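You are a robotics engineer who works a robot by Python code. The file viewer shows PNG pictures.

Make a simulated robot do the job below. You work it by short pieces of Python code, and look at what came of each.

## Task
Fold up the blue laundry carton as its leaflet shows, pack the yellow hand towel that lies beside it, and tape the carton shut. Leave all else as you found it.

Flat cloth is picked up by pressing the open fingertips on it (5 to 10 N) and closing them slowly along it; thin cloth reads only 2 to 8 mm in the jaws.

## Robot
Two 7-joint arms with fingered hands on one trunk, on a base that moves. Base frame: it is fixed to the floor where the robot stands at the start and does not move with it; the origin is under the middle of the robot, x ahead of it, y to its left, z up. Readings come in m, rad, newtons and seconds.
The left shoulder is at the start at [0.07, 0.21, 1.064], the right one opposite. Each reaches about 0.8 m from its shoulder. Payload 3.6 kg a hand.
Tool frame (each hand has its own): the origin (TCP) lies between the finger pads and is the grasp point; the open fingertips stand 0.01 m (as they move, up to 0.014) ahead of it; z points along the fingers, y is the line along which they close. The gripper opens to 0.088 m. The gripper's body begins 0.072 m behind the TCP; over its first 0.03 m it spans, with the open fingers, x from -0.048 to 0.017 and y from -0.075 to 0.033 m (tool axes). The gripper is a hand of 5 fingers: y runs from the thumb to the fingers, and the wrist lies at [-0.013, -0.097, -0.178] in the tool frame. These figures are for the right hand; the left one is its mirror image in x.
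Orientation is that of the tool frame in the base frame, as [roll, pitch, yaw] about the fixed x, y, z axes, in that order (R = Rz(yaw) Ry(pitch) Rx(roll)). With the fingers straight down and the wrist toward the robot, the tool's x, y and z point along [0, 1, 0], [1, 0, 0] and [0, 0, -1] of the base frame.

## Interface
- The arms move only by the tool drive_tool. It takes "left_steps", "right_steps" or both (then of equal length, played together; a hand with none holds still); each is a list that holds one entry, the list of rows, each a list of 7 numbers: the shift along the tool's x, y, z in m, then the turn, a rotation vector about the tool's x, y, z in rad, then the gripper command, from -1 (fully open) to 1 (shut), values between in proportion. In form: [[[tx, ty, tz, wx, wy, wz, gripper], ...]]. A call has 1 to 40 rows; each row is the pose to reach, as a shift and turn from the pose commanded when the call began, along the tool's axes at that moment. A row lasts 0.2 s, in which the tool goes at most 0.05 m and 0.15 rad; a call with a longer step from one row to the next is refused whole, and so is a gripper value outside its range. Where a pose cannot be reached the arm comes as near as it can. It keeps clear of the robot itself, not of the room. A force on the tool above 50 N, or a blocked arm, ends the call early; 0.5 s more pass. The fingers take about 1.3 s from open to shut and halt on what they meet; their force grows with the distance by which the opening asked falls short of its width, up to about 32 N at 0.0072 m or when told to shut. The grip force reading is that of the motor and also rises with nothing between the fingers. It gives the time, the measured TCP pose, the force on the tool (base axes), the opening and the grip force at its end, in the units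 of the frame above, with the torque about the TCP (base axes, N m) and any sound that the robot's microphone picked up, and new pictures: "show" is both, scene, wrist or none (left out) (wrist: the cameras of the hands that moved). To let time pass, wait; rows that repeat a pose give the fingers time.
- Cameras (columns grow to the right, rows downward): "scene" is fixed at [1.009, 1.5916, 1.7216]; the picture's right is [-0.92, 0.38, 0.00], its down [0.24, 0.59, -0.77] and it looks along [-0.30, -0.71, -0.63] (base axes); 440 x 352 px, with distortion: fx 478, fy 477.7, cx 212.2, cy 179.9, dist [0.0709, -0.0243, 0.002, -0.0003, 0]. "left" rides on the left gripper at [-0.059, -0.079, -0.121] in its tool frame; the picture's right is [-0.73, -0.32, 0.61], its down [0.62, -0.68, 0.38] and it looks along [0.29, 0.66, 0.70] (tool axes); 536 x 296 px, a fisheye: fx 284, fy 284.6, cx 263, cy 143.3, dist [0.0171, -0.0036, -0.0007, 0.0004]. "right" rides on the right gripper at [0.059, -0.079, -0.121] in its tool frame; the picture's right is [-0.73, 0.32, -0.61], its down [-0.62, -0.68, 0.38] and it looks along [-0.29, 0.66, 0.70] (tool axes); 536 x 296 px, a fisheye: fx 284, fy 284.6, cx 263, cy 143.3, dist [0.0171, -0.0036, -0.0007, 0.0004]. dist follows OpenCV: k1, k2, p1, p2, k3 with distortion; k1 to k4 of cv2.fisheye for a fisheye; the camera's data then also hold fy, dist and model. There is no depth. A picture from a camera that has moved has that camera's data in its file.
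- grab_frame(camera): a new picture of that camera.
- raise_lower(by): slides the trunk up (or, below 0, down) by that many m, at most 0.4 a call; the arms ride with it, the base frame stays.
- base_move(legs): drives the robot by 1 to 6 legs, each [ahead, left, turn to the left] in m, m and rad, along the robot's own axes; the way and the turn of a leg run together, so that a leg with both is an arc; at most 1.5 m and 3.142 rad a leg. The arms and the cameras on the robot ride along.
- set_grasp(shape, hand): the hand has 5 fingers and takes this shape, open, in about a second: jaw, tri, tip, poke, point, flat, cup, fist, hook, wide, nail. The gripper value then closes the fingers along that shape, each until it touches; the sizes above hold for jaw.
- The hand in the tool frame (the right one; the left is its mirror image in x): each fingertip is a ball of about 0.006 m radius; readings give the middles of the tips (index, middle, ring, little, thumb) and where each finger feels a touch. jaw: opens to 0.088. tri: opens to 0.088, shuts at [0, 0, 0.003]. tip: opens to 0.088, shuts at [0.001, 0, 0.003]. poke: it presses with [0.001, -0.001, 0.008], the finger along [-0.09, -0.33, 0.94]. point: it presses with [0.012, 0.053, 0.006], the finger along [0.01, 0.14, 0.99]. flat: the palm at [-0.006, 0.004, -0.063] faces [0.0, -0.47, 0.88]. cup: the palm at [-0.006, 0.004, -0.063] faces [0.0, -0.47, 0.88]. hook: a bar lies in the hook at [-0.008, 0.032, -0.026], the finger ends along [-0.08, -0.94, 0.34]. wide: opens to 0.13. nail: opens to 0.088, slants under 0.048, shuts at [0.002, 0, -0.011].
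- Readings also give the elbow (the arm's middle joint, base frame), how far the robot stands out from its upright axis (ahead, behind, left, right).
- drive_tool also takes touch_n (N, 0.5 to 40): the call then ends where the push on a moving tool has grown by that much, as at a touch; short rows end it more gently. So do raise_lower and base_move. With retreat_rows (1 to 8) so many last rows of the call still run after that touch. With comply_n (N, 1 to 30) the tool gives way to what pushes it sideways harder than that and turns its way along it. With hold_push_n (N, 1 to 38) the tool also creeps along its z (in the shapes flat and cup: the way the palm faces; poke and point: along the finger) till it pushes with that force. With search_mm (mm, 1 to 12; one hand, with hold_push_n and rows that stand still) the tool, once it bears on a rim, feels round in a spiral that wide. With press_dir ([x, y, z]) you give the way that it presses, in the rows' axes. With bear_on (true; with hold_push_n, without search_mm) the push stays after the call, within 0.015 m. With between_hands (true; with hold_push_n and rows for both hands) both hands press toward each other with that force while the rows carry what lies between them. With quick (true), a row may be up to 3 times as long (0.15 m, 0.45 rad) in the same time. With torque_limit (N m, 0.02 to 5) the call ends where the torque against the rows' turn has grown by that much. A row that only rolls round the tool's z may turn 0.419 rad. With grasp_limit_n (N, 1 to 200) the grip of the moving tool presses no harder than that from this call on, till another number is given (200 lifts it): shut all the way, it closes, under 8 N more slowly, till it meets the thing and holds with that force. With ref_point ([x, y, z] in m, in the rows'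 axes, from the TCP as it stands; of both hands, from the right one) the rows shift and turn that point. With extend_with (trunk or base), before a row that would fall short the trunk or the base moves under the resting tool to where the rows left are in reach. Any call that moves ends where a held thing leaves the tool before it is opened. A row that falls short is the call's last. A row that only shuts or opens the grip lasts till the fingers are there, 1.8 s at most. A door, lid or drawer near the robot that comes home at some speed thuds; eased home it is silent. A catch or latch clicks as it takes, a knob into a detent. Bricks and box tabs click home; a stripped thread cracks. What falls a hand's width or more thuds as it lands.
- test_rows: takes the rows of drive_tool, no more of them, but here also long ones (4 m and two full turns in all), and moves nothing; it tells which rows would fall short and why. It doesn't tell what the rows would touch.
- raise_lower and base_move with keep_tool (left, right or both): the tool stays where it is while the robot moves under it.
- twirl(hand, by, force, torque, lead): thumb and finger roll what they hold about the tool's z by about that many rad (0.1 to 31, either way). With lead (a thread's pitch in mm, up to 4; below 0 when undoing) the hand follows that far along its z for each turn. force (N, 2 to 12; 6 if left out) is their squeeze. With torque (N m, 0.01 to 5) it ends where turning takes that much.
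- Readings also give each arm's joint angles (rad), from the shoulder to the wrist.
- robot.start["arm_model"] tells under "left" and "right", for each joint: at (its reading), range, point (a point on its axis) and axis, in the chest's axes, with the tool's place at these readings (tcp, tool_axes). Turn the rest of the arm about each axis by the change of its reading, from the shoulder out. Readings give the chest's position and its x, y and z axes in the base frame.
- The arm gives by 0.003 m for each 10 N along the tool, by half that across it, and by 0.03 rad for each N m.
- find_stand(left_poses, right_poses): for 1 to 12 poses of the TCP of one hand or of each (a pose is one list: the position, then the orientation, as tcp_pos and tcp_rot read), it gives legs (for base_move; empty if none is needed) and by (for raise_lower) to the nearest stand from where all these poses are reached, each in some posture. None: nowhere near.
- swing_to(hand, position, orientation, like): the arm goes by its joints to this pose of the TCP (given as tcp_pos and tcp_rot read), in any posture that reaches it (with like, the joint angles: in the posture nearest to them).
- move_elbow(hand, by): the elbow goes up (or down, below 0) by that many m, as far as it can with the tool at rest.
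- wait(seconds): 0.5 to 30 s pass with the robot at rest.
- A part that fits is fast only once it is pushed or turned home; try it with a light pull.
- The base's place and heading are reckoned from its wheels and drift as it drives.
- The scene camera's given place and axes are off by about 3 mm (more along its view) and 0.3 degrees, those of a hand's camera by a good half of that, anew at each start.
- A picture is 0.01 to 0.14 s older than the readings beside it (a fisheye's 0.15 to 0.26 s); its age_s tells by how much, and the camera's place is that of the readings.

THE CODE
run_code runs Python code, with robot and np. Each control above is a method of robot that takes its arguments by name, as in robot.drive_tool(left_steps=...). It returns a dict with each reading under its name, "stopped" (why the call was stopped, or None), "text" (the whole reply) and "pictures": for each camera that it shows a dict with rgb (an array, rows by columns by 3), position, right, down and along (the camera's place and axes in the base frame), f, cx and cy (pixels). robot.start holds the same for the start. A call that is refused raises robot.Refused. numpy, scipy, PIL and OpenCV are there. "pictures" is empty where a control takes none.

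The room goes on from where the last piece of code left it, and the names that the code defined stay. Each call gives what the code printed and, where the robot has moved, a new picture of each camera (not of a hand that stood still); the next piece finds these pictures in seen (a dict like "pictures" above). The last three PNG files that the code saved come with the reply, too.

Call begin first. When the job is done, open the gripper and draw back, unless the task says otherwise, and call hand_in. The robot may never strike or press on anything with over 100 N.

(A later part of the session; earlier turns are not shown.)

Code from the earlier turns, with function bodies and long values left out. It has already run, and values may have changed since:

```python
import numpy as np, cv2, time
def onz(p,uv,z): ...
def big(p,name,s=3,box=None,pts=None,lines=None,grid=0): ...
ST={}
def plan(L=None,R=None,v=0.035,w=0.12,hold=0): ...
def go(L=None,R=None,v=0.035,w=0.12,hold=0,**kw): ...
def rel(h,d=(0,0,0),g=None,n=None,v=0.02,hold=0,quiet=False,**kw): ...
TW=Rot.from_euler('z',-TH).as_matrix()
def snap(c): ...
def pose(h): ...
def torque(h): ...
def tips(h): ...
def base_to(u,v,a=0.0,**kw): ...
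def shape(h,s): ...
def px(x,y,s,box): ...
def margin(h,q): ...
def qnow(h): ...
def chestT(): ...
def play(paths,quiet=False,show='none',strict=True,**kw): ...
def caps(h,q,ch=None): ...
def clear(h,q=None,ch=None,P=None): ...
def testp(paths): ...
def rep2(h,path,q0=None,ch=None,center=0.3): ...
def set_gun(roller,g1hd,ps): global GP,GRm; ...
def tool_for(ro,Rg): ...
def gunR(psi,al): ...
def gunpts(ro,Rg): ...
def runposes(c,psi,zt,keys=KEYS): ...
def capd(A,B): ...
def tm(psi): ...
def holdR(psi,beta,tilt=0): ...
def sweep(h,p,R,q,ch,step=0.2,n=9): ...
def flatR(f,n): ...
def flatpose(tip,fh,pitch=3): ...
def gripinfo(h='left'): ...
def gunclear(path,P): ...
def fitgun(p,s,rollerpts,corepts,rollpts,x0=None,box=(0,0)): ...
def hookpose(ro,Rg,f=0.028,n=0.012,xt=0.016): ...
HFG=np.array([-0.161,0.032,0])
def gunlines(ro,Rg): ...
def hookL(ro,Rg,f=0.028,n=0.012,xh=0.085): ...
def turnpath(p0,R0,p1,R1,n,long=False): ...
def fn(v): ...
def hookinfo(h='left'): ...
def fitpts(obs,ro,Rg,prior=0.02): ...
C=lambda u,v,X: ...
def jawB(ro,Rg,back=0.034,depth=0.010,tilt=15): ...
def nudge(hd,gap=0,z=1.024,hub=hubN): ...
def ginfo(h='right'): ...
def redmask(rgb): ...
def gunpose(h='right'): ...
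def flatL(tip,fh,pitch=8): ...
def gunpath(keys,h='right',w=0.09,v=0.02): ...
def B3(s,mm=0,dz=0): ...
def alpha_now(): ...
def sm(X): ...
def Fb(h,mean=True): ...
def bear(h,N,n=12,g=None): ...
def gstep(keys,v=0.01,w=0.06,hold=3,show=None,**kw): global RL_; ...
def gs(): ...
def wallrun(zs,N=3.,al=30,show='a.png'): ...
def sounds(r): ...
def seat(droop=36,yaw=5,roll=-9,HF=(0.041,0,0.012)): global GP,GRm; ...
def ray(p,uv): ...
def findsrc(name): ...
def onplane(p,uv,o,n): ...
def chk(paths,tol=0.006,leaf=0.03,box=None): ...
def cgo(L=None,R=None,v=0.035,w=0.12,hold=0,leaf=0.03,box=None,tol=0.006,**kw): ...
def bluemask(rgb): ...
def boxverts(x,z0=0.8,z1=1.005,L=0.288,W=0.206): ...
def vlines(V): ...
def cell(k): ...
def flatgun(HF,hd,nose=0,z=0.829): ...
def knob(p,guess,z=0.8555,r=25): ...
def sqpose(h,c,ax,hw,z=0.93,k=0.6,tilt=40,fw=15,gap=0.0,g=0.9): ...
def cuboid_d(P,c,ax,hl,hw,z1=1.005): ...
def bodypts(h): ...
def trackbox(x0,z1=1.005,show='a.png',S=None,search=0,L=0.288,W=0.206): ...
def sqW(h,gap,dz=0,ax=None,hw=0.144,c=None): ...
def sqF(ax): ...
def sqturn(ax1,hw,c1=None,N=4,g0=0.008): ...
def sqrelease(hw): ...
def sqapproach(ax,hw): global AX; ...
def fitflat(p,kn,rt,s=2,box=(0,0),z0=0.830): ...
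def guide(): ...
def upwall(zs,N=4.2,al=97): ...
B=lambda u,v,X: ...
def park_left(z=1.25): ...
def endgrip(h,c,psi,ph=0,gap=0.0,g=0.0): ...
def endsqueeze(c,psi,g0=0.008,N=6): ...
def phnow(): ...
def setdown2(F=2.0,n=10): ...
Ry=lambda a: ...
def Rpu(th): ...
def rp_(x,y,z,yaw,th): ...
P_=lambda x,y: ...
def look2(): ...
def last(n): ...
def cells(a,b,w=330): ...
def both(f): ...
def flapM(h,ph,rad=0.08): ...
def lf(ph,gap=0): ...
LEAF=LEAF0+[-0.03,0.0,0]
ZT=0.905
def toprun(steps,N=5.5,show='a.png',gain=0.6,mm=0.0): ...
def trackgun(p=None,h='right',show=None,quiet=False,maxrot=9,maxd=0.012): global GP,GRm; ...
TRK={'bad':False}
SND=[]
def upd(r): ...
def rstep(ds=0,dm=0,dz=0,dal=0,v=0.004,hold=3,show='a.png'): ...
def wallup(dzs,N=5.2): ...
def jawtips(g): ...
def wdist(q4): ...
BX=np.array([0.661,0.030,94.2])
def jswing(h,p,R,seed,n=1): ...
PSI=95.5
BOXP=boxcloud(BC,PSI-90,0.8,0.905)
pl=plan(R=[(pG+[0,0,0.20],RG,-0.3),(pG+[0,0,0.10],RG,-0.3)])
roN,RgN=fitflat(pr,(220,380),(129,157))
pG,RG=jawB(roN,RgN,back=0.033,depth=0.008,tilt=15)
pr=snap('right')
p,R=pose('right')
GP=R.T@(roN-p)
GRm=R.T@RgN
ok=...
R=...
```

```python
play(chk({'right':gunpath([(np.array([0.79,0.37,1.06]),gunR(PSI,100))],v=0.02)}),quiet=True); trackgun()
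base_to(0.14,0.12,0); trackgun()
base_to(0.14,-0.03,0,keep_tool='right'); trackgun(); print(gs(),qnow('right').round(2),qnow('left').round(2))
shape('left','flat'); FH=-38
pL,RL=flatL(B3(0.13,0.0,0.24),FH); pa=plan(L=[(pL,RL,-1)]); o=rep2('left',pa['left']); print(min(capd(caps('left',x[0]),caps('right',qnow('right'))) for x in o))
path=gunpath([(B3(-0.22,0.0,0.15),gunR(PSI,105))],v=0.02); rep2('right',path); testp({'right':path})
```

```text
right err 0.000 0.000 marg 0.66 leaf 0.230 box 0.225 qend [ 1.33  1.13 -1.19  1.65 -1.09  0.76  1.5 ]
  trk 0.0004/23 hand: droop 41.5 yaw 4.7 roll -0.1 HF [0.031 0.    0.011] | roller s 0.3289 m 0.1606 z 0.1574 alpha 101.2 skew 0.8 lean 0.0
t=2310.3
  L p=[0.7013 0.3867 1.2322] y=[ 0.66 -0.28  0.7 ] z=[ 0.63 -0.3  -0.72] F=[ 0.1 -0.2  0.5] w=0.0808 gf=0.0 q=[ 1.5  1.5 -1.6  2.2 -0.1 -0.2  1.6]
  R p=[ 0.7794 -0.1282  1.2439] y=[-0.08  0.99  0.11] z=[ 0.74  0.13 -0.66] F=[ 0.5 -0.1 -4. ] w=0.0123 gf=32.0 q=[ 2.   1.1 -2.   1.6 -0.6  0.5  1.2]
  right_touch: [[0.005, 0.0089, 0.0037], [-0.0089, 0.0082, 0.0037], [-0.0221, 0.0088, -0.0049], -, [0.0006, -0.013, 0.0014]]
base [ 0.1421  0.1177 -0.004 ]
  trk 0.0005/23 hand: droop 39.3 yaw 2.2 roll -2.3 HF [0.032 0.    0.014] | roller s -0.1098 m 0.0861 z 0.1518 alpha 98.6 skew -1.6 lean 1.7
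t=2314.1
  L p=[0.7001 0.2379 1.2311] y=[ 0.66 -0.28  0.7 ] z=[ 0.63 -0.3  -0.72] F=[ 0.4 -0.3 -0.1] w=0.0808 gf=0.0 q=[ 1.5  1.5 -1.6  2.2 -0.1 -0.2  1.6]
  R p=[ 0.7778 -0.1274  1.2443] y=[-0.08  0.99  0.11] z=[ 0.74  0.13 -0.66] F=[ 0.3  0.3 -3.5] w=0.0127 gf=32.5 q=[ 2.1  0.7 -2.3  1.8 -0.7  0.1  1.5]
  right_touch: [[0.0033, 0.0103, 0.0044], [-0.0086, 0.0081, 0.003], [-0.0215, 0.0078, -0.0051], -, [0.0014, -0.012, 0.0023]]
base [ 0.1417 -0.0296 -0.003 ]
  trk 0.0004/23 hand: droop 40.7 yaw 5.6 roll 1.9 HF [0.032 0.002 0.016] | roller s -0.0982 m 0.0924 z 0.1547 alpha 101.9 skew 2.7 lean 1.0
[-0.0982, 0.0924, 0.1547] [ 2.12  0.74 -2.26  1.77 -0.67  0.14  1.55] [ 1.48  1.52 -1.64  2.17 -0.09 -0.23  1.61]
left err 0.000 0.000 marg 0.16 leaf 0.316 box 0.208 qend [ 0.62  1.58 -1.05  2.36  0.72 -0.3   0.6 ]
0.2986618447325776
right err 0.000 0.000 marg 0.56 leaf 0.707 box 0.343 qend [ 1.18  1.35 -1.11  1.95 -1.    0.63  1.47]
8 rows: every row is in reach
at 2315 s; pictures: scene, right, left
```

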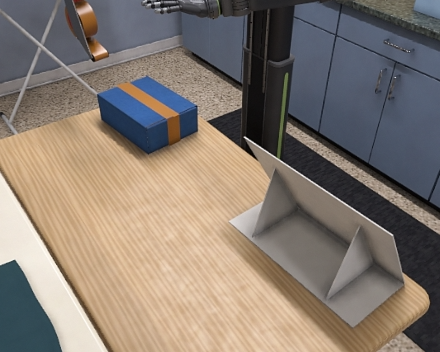

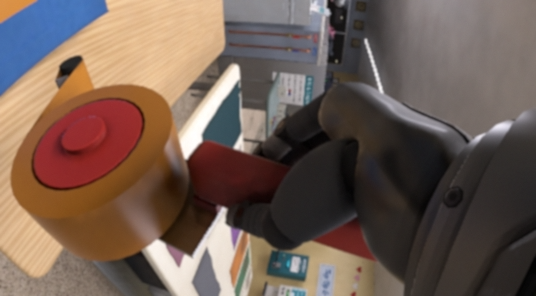

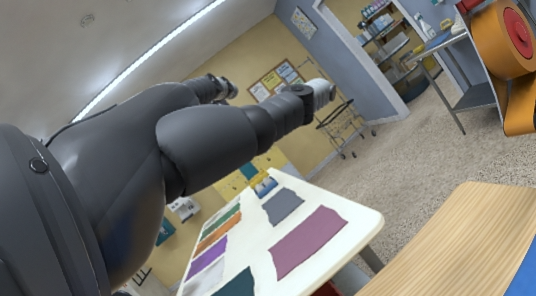

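```python
play({'right':path},quiet=True); trackgun()
if testp(pa): play(pa,quiet=True)
r=upd(robot.raise_lower(by=float(1.26-chestT()[0][2]))); trackgun(); print(chestT()[0],qnow('right').round(2),qnow('left').round(2))
pl=snap('left'); pr=snap('right'); V=vlines(boxverts(BX,z1=ZT))+[(B3(-0.14),B3(0.14))]
big(pl,'a.png',3,box=(200,0,536,296),lines=V,grid=20); big(pr,'b.png',5,box=(0,0,220,130),lines=V+guide(),grid=20)
```

```text
trk 0.0005/23 hand: droop 41.7 yaw 4.8 roll 0.1 HF [0.032 0.002 0.011] | roller s -0.2236 m 0.0001 z 0.1518 alpha 104.3 skew -1.5 lean -1.3
6 rows: every row is in reach
  trk 0.0004/24 hand: droop 41.6 yaw 4.8 roll -0.4 HF [0.031 0.    0.014] | roller s -0.2249 m 0.0012 z 0.0613 alpha 104.3 skew -2.1 lean -1.6
[ 0.1896 -0.0261  1.2593] [ 1.99  1.34 -2.04  1.95 -0.69  0.48  1.24] [ 1.61  1.58 -2.04  2.36  0.74 -0.3   0.58]
at 2322 s; pictures: scene, right, left, a.png, b.png
```

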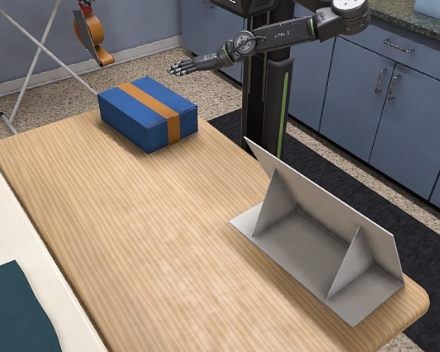

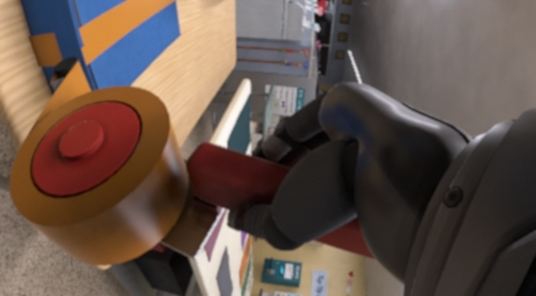

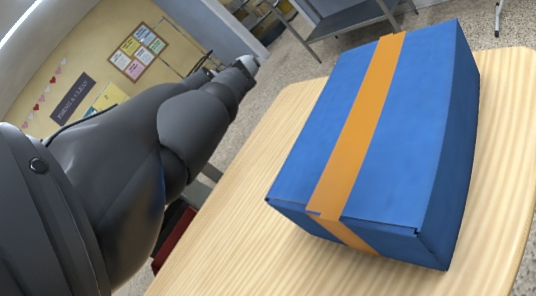

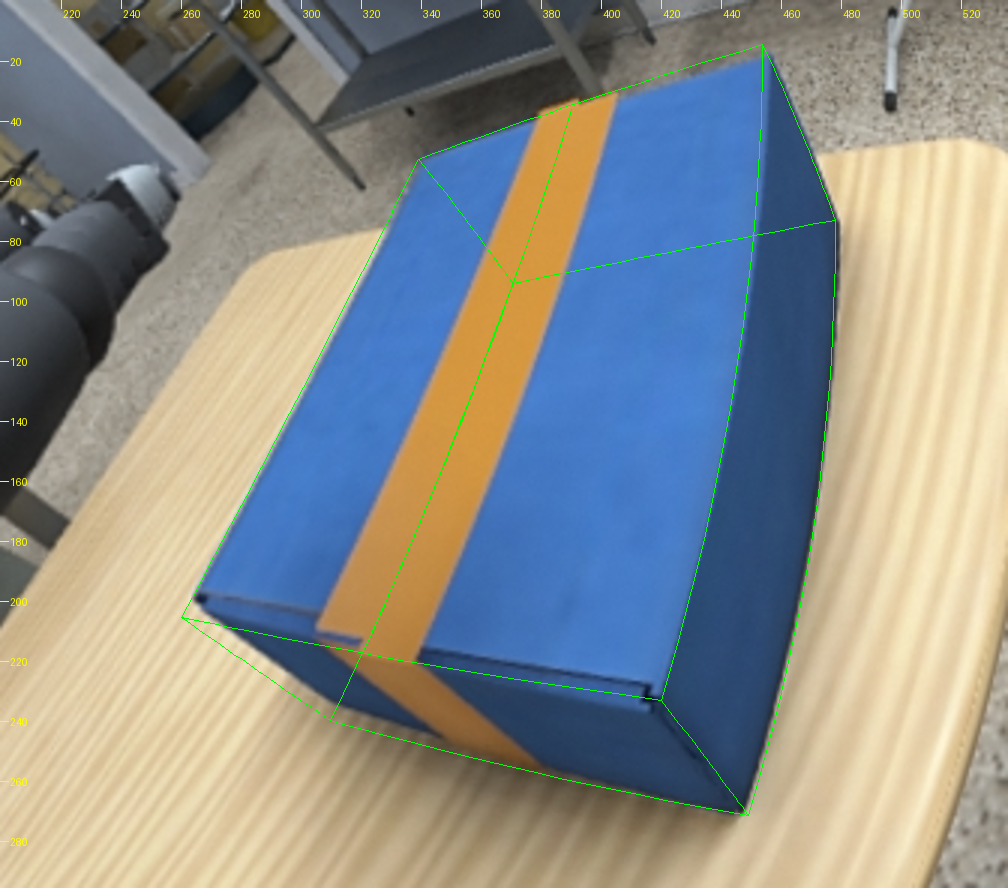

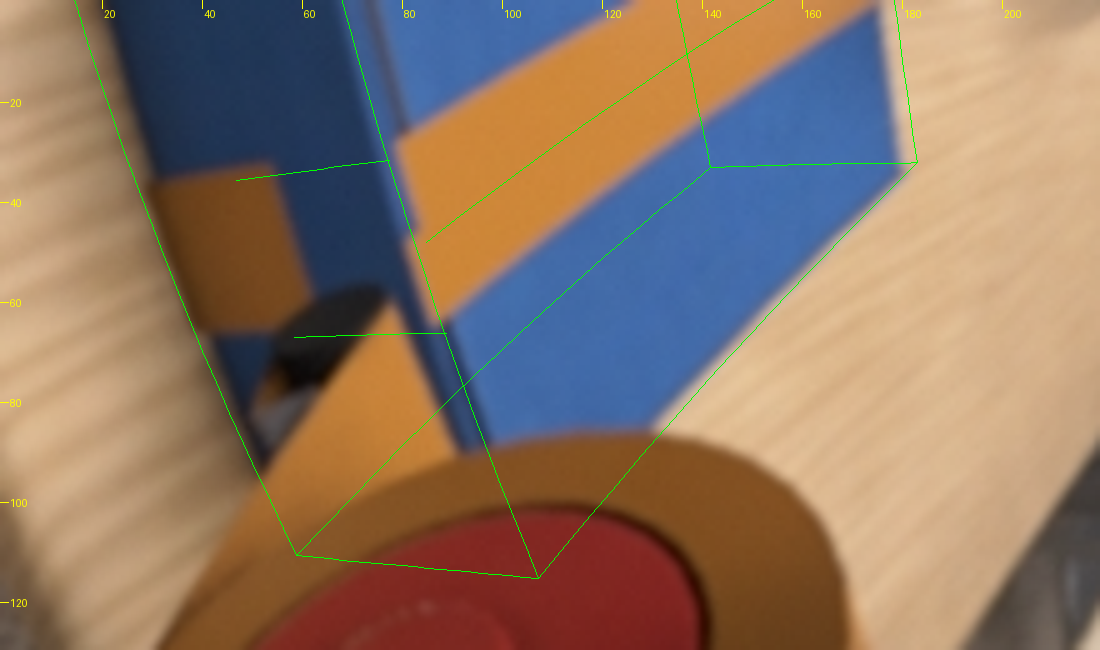

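```python
BC=B3(0.0,-0.002)[:2]; BX=np.array([*BC,PSI]); t,m=tm(PSI)
pL,RL=flatL(B3(0.065,0.009,0.05),FH); cgo(L=[(pL,RL,-1)],v=0.02,quiet=True)
pL,RL=flatL(B3(0.065,0.009,0.010),FH); go(L=[(pL,RL,-1)],v=0.005,hold=3,quiet=True)
bear('left',12,16); upd(robot.wait(seconds=0.6)); print(Fb('left'))
TAB=np.array([[x,y,z] for x in np.arange(0.46,1.0,0.01) for y,z in[(-0.178,0.8),(-0.178,0.77),(-0.165,0.8),(-0.15,0.8),(-0.135,0.8),(-0.12,0.8)]])
AL=160; KB=[(-0.225,0,0.03,122),(-0.21,0,-0.005,143),(-0.19,0,-0.030,AL),(-0.172,0,-0.038,AL)]
path=gunpath([(B3(*k[:3]),gunR(PSI,k[3])) for k in KB+[(-0.156,0,-0.048,AL),(-0.156,0,-0.005,AL)]]); o=rep2('right',path); print('table: gun',gunclear(path,TAB),'arm',min(clear('right',x[0],None,TAB) for x in o))
if testp({'right':path}) and gunclear(path,TAB)>0.012:
    for k in KB:
        gstep([k],v=0.012,w=0.07,show='a.png')
        if TRK['bad'] or (GP+GRm@HFG)[0]>0.052: break
ginfo(); print(qnow('right').round(2))
```

```text
left err 0.000 0.000 marg 0.16 leaf 0.302 box 0.015 qend [ 0.4   1.18 -1.02  2.18  0.27 -0.43  0.76]
None [ 0.5 -0.3  8.2] [ 0.3  0.6 14.1] [0.1107, -0.0512, -0.0474] [[0.0573, -0.0086, -0.001], [0.0634, 0.0111, -0.001], [0.0839, 0.0171, -0.001], None, None]
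[-0.2  1.3 14.6]
right err 0.009 0.037 marg 0.03 leaf 0.821 box 0.195 qend [ 0.42  0.78 -0.69  0.95  0.    1.29  0.58]
table: gun 0.023 arm 0.172
18 rows: right hand would fall short: row 12, 13, 14, 15 (row 12: joint 6 at its end (1 is at the shoulder); short by 0.005 m and 0.017 rad; another posture of the arm reaches the last pose; with extend_with the robot looks for a place from which the rows are in reach)
right fingertips at the last pose, as now bent (base frame): [[0.751, -0.139, 0.948], [0.763, -0.146, 0.953], [0.774, -0.156, 0.952], [0.777, -0.16, 0.981], [0.757, -0.153, 0.925]]
 w 0.0127 gf 32.1 F [ 0.  -0.3 -4.2] M [-0.01 -0.02  0.  ] 
  touch [[0.0054, 0.0102, 0.0039], [-0.0106, 0.0086, 0.0025], [-0.0212, 0.0083, -0.0051], None, [0.0004, -0.0128, 0.0017]] 
  tips [[0.0052, 0.0121, 0.0027], [-0.0099, 0.012, 0.0021], [-0.0231, 0.006, -0.0003], [-0.0357, 0.0304, -0.01], [0.0007, -0.0158, 0.0017]]
[ 1.98  1.34 -2.04  1.94 -0.69  0.48  1.23]
at 2331 s; pictures: scene, left
```

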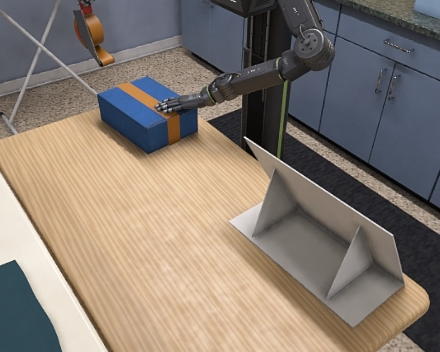

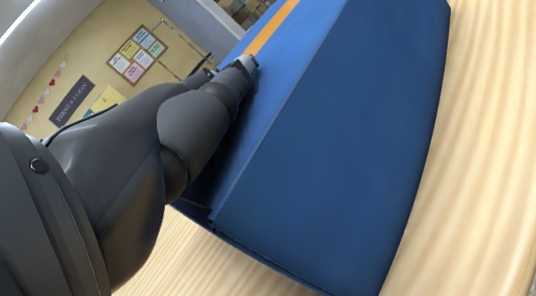

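```python
r=upd(robot.raise_lower(by=-0.06,keep_tool='both')); print(r['stopped'],Fb('left',False),chestT()[0],clear('left')); trackgun(); bear('left',12,8)
path=gunpath([(B3(*k[:3]),gunR(PSI,k[3])) for k in KB+[(-0.156,0,-0.048,AL),(-0.156,0,-0.005,AL)]]); o=rep2('right',path); print([float(round(margin('right',x[0]),2)) for x in o[::2]])
if testp({'right':path}) and gunclear(path,TAB)>0.012:
    for k in KB:
        gstep([k],v=0.012,w=0.07,show='a.png')
        if TRK['bad'] or (GP+GRm@HFG)[0]>0.052: break
ginfo(); print(qnow('right').round(2))
```

```text
None [-0.7  2.6 12.2] [ 0.1868 -0.0276  1.2008] 0.278
  trk 0.0004/23 hand: droop 42.4 yaw 6.0 roll 0.7 HF [0.03  0.001 0.011] | roller s -0.2217 m 0.0038 z 0.0639 alpha 105.5 skew -0.8 lean -2.0
None [-1.4  1.7 12.3] [-1.5  2.  11.3] [0.1104, -0.0518, -0.0442] [[0.0565, -0.0106, 0.0], [0.0635, 0.0101, 0.0], [0.0829, 0.017, 0.0], None, None]
right err 0.000 0.000 marg 0.09 leaf 0.820 box 0.196 qend [ 0.39  0.91 -0.63  1.21  0.01  1.14  0.65]
[0.63, 0.72, 0.65, 0.55, 0.41, 0.26, 0.09, 0.16, 0.24]
18 rows: every row is in reach
t=2339 F(t,m,z) [ 0.   0.  -0.2] M 0.06 w 0.0121 L [-0.2  0.6 10.7] []
  trk 0.0005/24 hand: droop 41.1 yaw 1.9 roll -4.8 HF [ 0.031 -0.002  0.013] | roller s -0.2368 m -0.0059 z 0.0209 alpha 117.7 skew -5.3 lean -1.3
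t=2341 F(t,m,z) [0.1 0.2 0.1] M 0.19 w 0.0124 L [ 0.5  0.1 11.6] []
  trk 0.0004/27 hand: droop 39.6 yaw -0.4 roll -6.5 HF [ 0.032 -0.003  0.012] | roller s -0.2133 m -0.0062 z -0.0138 alpha 140.8 skew -2.3 lean -0.2
t=2344 F(t,m,z) [-0.1 -0.1  0. ] M 0.31 w 0.0117 L [-0.4  0.4 12.4] []
  trk 0.0004/25 hand: droop 39.0 yaw -0.5 roll -5.5 HF [ 0.033 -0.004  0.012] | roller s -0.1883 m -0.0023 z -0.0292 alpha 160.1 skew -0.4 lean 0.9
t=2346 F(t,m,z) [-0.1 -0.1 -0.1] M 0.30 w 0.0117 L [-0.4 -0.2 12.1] []
  trk 0.0004/23 hand: droop 38.9 yaw -0.4 roll -4.8 HF [ 0.033 -0.004  0.012] | roller s -0.1711 m -0.0000 z -0.0364 alpha 160.4 skew 0.2 lean 0.9
 w 0.0117 gf 31.5 F [ 0.2  0.2 -4. ] M [-0.29 -0.08  0.02] 
  touch [[0.0055, 0.008, 0.0036], [-0.0082, 0.0075, 0.0025], [-0.0207, 0.0085, -0.006], None, [0.0009, -0.0141, 0.0025]] 
  tips [[0.0068, 0.0087, 0.0023], [-0.0077, 0.012, 0.0015], [-0.0231, 0.006, -0.0003], [-0.0357, 0.0304, -0.01], [0.0005, -0.0171, 0.0024]]
[ 0.86  1.   -1.62  1.1   0.8   1.31  0.3 ]
at 2346 s; pictures: scene, right, a.png
```

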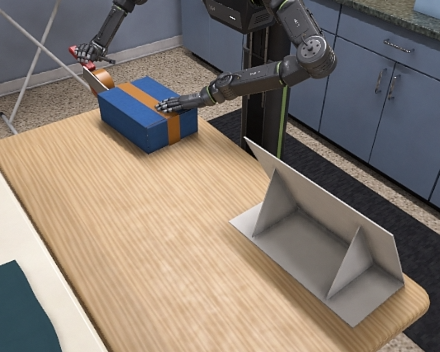

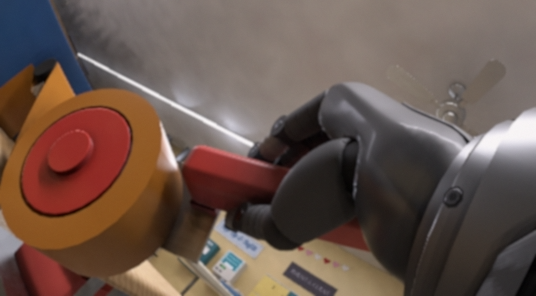

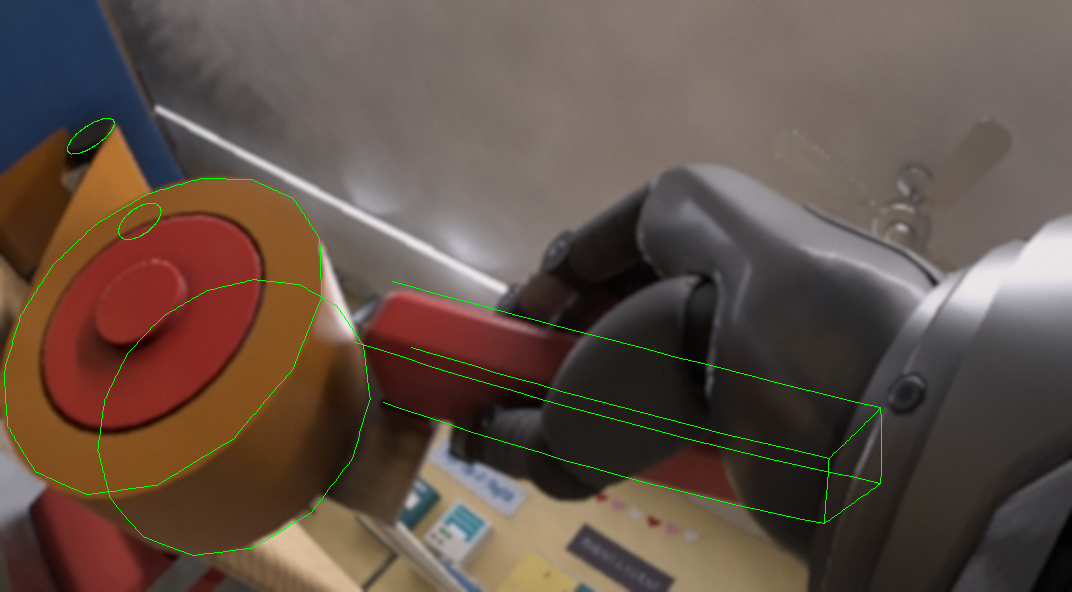

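```python
rstep(ds=0.011,dz=-0.005)
for k in range(8):
    F=-Fb('right')[0]
    if F>4.0 or TRK['bad']: break
    rstep(ds=float(np.clip((4.6-F)*0.0007,0.001,0.003)))
```

```text
t=2348 F(t,m,z) [-1.8 -0.1  0. ] M 0.34 w 0.0117 L [-0.1  0.1 12.3] []
  trk 0.0004/25 hand: droop 39.0 yaw -0.4 roll -4.8 HF [ 0.034 -0.004  0.014] | roller s -0.1604 m 0.0009 z -0.0414 alpha 160.2 skew 0.3 lean 0.8
t=2349 F(t,m,z) [-4.9 -0.2  0.4] M 0.42 w 0.0118 L [ 0.9 -0.3 11.9] ['heard: rip']
  trk 0.0004/25 hand: droop 38.8 yaw -0.9 roll -5.4 HF [ 0.032 -0.004  0.011] | roller s -0.1617 m -0.0001 z -0.0421 alpha 159.6 skew 0.0 lean 0.2
at 2349 s; pictures: scene, right, left, a.png
```

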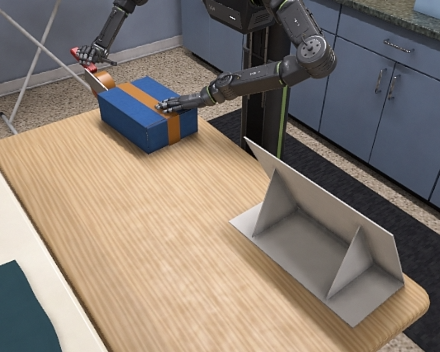

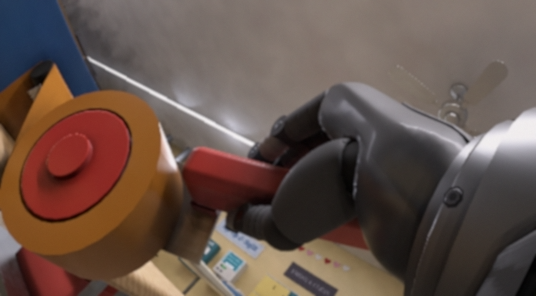

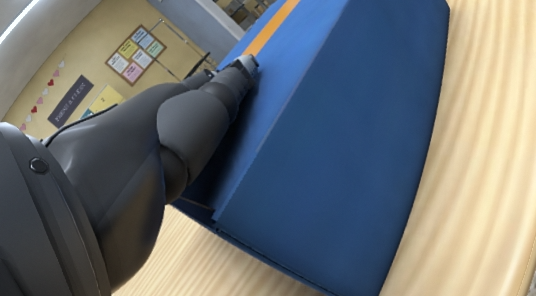

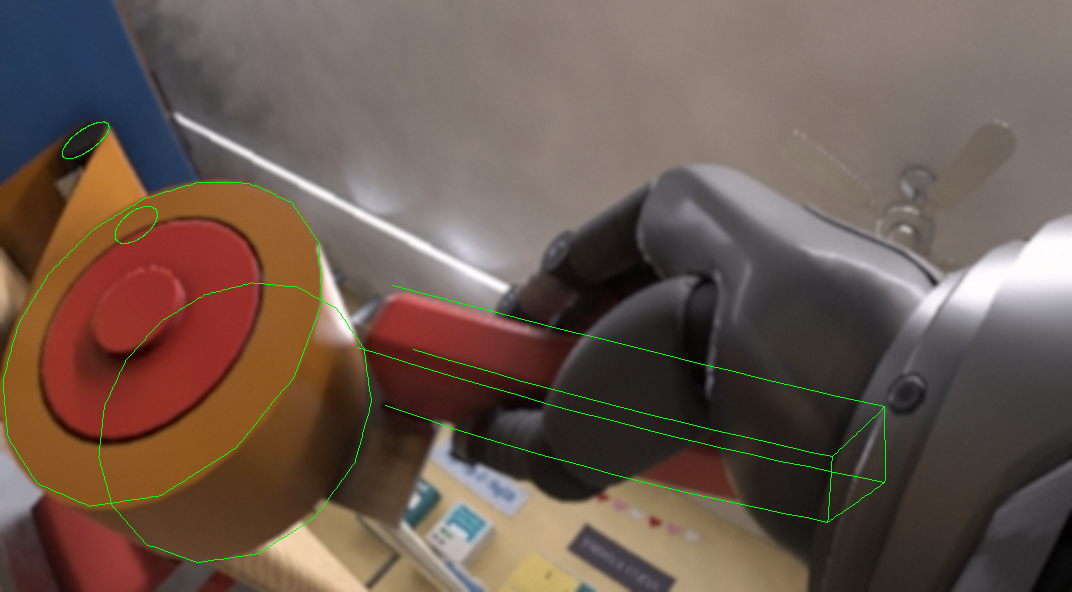

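```python
def wallup(dzs,N=4.6):
    for dz in dzs:
        F=-Fb('right')[0]
        rstep(ds=float(np.clip((N-F)*0.0006,-0.0015,0.0015))+0.0004,dz=dz,dm=float(np.clip(-0.4*gs()[1],-0.002,0.002)),v=0.003)
        if TRK['bad'] or -Fb('right')[0]>9: print('CHECK'); break
wallup([0.006,0.007,0.007,0.006])
pr=snap('right'); big(pr,'b.png',6,box=(0,0,160,150))
```

```text
t=2351 F(t,m,z) [-3.4  0.1 -0.4] M 0.47 w 0.0116 L [ 0.3 -0.  13.4] []
  trk 0.0006/26 hand: droop 38.7 yaw -1.8 roll -5.6 HF [ 0.033 -0.004  0.011] | roller s -0.1619 m -0.0010 z -0.0405 alpha 158.7 skew -0.4 lean 0.1
t=2353 F(t,m,z) [-4.2 -0.1 -0.6] M 0.53 w 0.0116 L [ 0.7 -0.5 11.5] []
  trk 0.0006/26 hand: droop 38.3 yaw -2.8 roll -6.1 HF [ 0.031 -0.004  0.013] | roller s -0.1619 m -0.0006 z -0.0376 alpha 157.6 skew -1.0 lean -0.1
t=2355 F(t,m,z) [-3.4 -0.3 -0.3] M 0.54 w 0.0116 L [ 0.2  0.5 12.5] []
  trk 0.0005/25 hand: droop 37.6 yaw -4.0 roll -5.0 HF [ 0.033 -0.004  0.012] | roller s -0.1620 m -0.0039 z -0.0333 alpha 156.6 skew -1.3 lean 1.1
t=2356 F(t,m,z) [-3.9  0.  -0.3] M 0.62 w 0.0117 L [ 0.2  0.3 13. ] ['heard: rip']
  trk 0.0005/25 hand: droop 37.5 yaw -5.0 roll -4.7 HF [ 0.033 -0.005  0.012] | roller s -0.1616 m -0.0038 z -0.0316 alpha 155.5 skew -1.5 lean 1.5
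at 2356 s; pictures: scene, right, a.png, b.png
```

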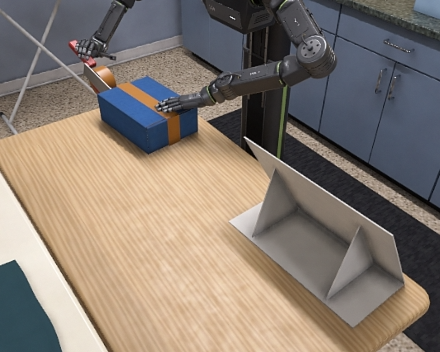

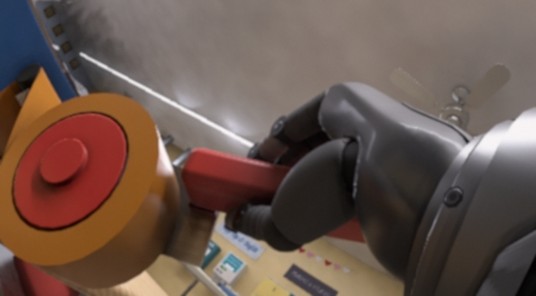

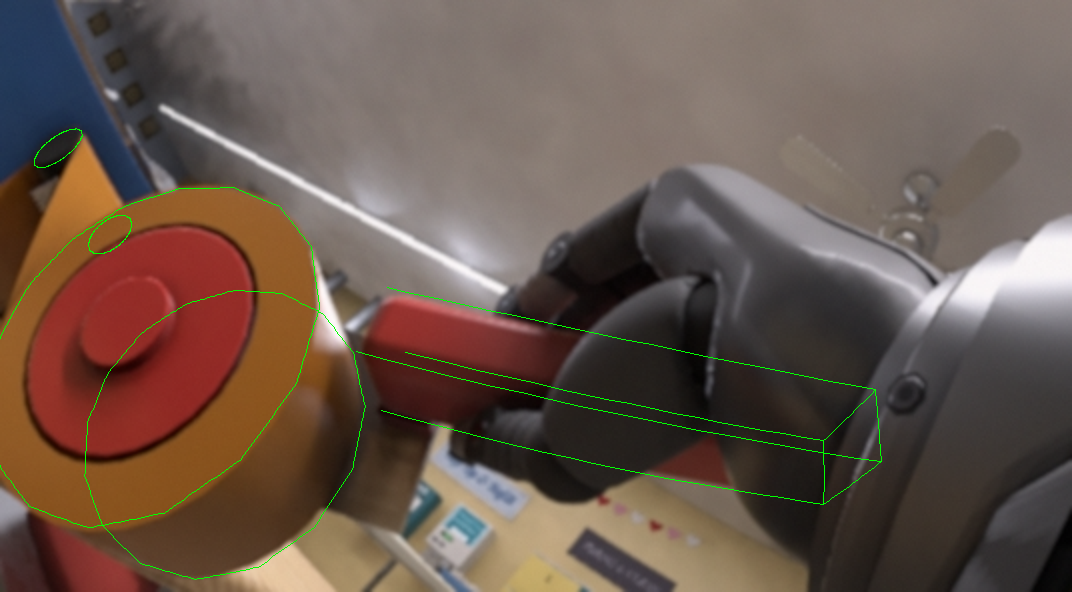

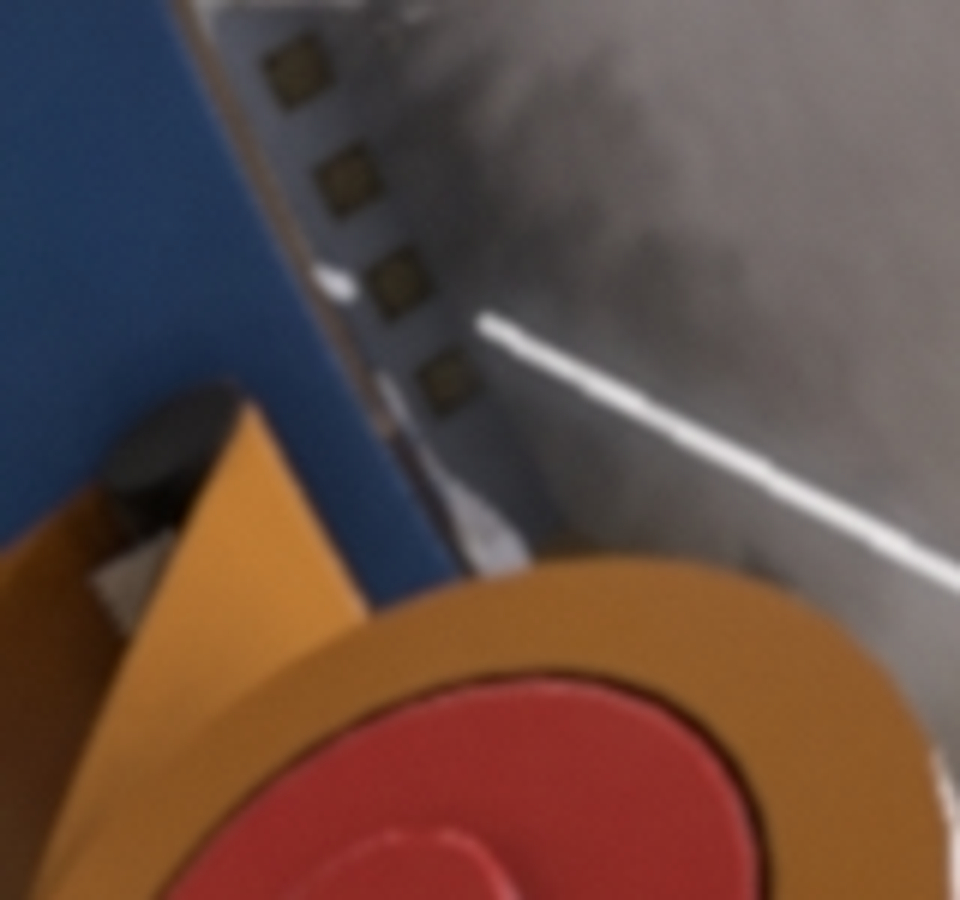

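```python
for n in ['wallup','rstep','gstep','gs','toprun','trackgun','seat','gunpose','gunpath']:
    try:
        print(last(n))
    except Exception as e:
        print(n,'ERR',e)
    print('-----')
```

```text
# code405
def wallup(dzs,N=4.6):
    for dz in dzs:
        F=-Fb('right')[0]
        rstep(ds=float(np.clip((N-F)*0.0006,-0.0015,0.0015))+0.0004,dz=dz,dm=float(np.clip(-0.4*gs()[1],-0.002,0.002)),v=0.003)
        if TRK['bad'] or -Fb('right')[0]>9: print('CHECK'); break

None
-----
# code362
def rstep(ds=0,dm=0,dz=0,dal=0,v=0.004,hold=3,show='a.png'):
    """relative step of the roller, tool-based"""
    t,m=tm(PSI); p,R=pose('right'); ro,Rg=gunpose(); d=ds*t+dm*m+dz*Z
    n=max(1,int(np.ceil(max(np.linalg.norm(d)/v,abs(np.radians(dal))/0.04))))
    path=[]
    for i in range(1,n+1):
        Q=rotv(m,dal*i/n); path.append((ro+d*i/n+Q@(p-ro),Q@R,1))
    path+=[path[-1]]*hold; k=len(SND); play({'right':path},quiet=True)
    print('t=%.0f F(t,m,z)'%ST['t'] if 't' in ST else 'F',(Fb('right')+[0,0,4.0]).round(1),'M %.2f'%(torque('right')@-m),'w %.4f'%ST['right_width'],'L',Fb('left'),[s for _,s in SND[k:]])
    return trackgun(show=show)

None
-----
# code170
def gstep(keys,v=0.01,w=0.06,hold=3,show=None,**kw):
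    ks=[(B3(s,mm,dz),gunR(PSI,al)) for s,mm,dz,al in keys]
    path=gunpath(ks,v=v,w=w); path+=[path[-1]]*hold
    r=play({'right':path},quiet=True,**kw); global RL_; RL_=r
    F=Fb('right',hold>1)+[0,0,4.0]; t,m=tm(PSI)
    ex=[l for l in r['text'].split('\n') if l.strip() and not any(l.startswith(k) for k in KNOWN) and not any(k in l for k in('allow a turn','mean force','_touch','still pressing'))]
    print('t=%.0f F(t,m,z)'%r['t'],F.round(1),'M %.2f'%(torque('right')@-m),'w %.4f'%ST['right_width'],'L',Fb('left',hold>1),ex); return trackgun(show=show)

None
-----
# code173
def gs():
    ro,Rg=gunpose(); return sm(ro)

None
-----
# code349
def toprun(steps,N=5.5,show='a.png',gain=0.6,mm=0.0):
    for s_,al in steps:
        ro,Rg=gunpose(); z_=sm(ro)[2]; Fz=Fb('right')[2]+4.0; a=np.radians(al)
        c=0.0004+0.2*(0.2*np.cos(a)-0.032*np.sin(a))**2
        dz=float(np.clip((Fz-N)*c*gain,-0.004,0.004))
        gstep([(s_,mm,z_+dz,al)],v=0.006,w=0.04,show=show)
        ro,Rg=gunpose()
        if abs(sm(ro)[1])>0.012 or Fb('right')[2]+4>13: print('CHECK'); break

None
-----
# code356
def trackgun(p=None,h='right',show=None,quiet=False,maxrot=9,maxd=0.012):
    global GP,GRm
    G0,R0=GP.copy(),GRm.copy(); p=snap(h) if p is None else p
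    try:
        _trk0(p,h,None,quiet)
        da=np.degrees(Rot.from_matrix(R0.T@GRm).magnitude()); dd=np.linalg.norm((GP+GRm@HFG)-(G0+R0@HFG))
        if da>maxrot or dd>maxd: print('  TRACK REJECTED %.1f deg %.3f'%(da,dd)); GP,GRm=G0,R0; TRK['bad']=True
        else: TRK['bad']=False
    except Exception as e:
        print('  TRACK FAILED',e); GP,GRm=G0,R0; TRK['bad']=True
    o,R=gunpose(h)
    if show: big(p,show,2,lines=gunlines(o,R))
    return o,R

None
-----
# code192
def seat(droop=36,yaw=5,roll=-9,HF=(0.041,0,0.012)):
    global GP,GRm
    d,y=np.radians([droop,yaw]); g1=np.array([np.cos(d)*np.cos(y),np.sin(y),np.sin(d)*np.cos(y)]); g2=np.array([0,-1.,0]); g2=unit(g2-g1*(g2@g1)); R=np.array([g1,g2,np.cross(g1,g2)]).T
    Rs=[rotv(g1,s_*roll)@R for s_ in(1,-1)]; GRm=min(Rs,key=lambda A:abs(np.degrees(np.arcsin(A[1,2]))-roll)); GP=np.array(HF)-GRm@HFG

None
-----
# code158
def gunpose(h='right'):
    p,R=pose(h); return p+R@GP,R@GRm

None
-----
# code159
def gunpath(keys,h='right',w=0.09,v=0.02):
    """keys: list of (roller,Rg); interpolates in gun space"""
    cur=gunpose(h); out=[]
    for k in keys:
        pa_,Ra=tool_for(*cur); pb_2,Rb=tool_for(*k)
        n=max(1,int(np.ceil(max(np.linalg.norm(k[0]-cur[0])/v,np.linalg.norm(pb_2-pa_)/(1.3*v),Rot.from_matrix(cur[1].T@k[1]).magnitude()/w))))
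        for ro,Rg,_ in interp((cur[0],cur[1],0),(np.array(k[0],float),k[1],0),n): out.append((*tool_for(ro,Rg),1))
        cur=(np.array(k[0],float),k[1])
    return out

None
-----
at 2356 s; pictures: none, as the robot has not moved
```

```python
print(gs(), Fb('right'), torque('right'), qnow('right'))
o,R=trackgun(show='a.png')
ps=snap('scene'); big(ps,'b.png',2)
pl=snap('left'); big(pl,'c.png',2)
print(last('_trk0'))
```

```text
[-0.1616, -0.0038, -0.0316] [-3.9 -0.  -4.3] [-0.6114 -0.1165  0.07  ] [ 0.881  1.063 -1.599  1.246  0.791  1.211  0.269]
  trk 0.0005/25 hand: droop 37.5 yaw -4.9 roll -4.7 HF [ 0.033 -0.005  0.012] | roller s -0.1617 m -0.0038 z -0.0313 alpha 155.6 skew -1.4 lean 1.5
_trk0 none
None
at 2356 s; pictures: a.png, b.png, c.png
```

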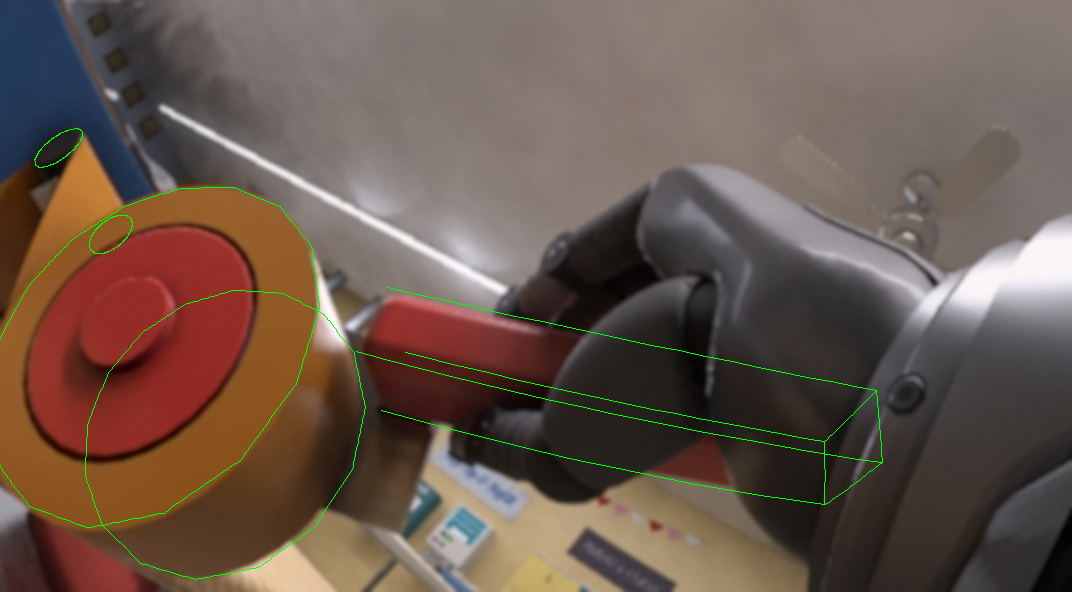

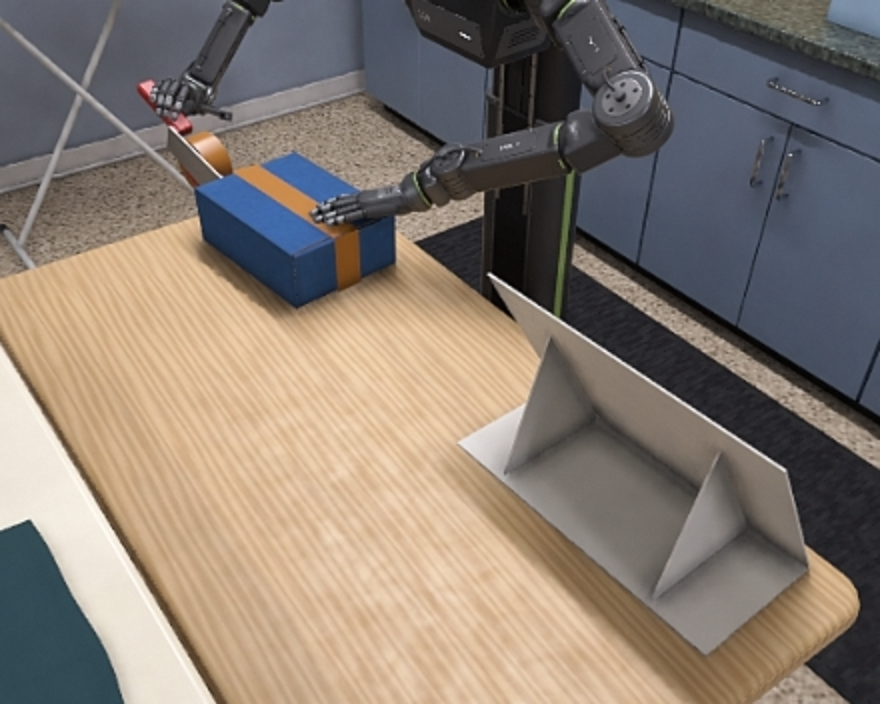

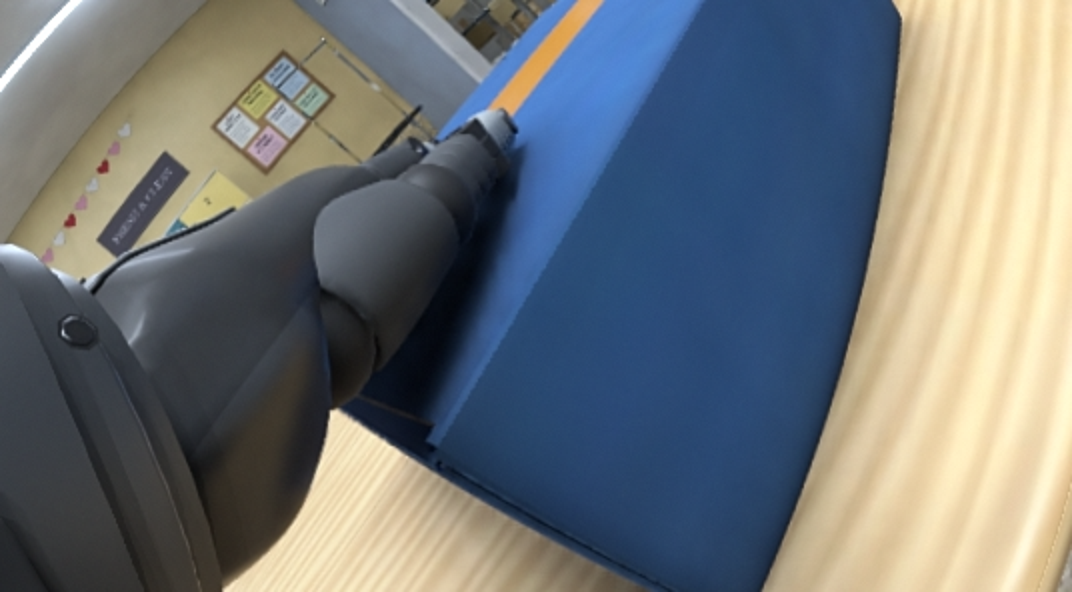

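```python
wallup([0.006],N=4.6)
print(qnow('right'))
```

```text
t=2358 F(t,m,z) [-4.1 -0.5 -0.5] M 0.62 w 0.0116 L [ 0.3  0.2 11.8] []
  trk 0.0004/26 hand: droop 37.3 yaw -5.5 roll -5.2 HF [ 0.034 -0.007  0.012] | roller s -0.1619 m -0.0036 z -0.0284 alpha 154.8 skew -2.0 lean 1.1
[ 0.892  1.07  -1.595  1.262  0.787  1.196  0.274]
at 2358 s; pictures: scene, right, a.png
```

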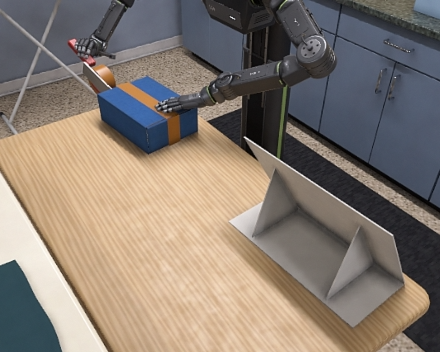

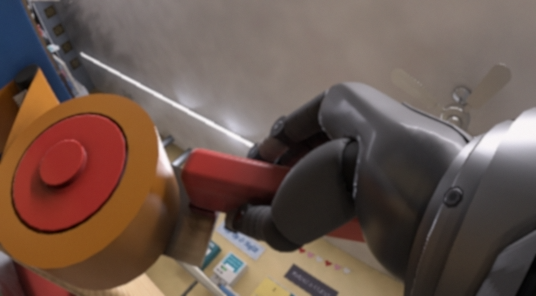

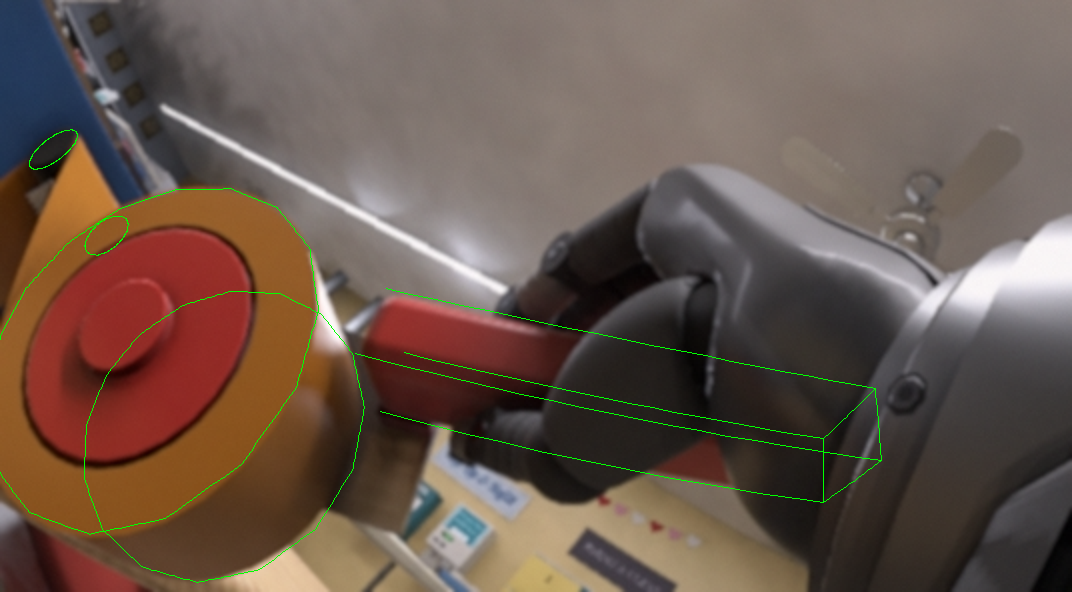

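```python
for i in range(2):
    rstep(ds=0.0006,dz=0.006,dm=0.0005,v=0.003)
    if TRK['bad'] or any('rip' in s for _,s in SND[-1:] if _>2356): break
print(qnow('right'),SND[-3:])
```

```text
t=2360 F(t,m,z) [-5.1 -0.2 -0.7] M 0.65 w 0.0119 L [ 0.3 -0.2 11.6] []
  trk 0.0005/26 hand: droop 37.3 yaw -5.9 roll -5.6 HF [ 0.034 -0.006  0.013] | roller s -0.1603 m -0.0029 z -0.0243 alpha 154.4 skew -2.2 lean 0.8
[ 0.899  1.084 -1.59   1.286  0.787  1.178  0.272] [(2121.0, 'heard: snap'), (2349.3, 'heard: rip'), (2356.4, 'heard: rip')]
at 2360 s; pictures: scene, right, left, a.png
```

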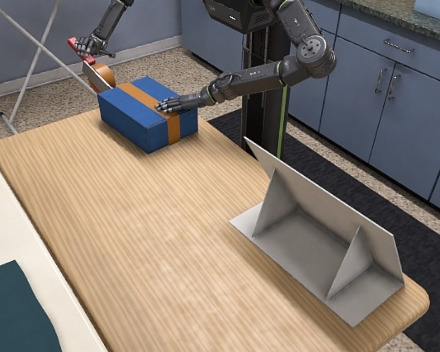

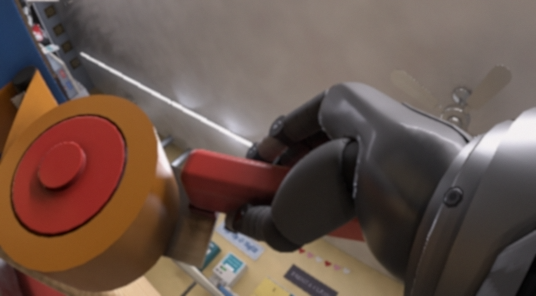

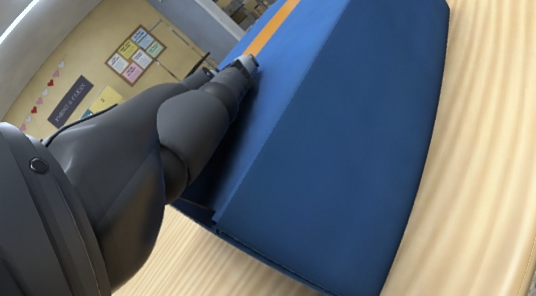

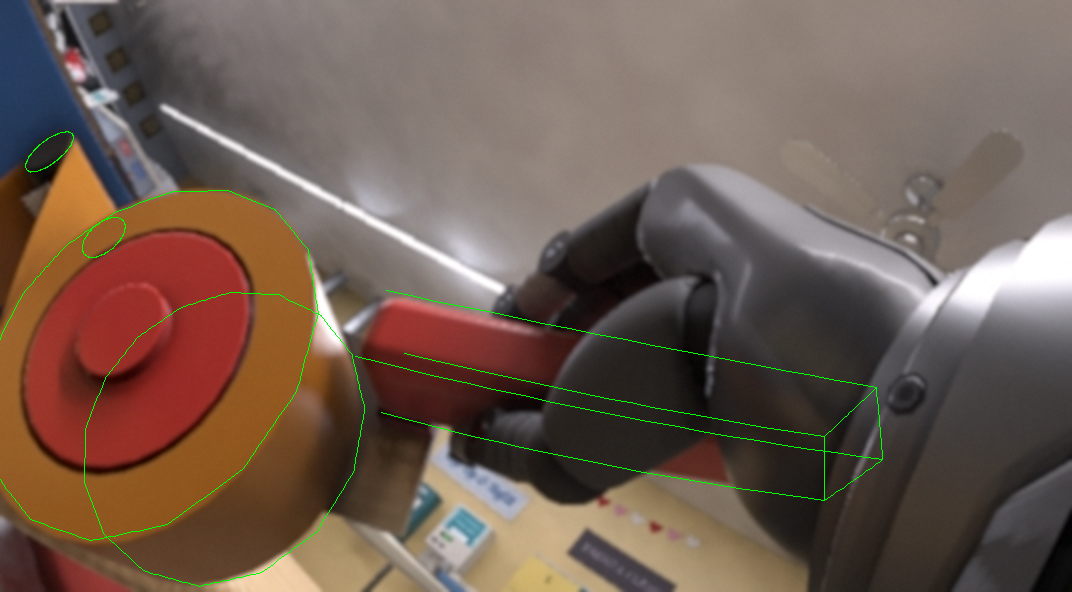

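```python
k0=len(SND)
for i in range(2):
    F=-Fb('right')[0]
    rstep(ds=float(np.clip((4.6-F)*0.0006,-0.0012,0.0012))+0.0003,dz=0.006,dm=0.0005,v=0.003)
    if TRK['bad'] or len(SND)>k0 or gs()[2]>-0.014: break
print(qnow('right'),SND[k0:])
```

```text
t=2362 F(t,m,z) [-3.8 -0.3 -0.3] M 0.58 w 0.0120 L [ 0.3  0.2 12. ] ['heard: rip']
  trk 0.0004/24 hand: droop 37.3 yaw -5.8 roll -5.4 HF [ 0.034 -0.007  0.013] | roller s -0.1615 m -0.0023 z -0.0185 alpha 154.5 skew -2.2 lean 1.0
[ 0.906  1.096 -1.585  1.302  0.785  1.169  0.279] [(2361.9, 'heard: rip')]
at 2362 s; pictures: scene, right, left, a.png
```

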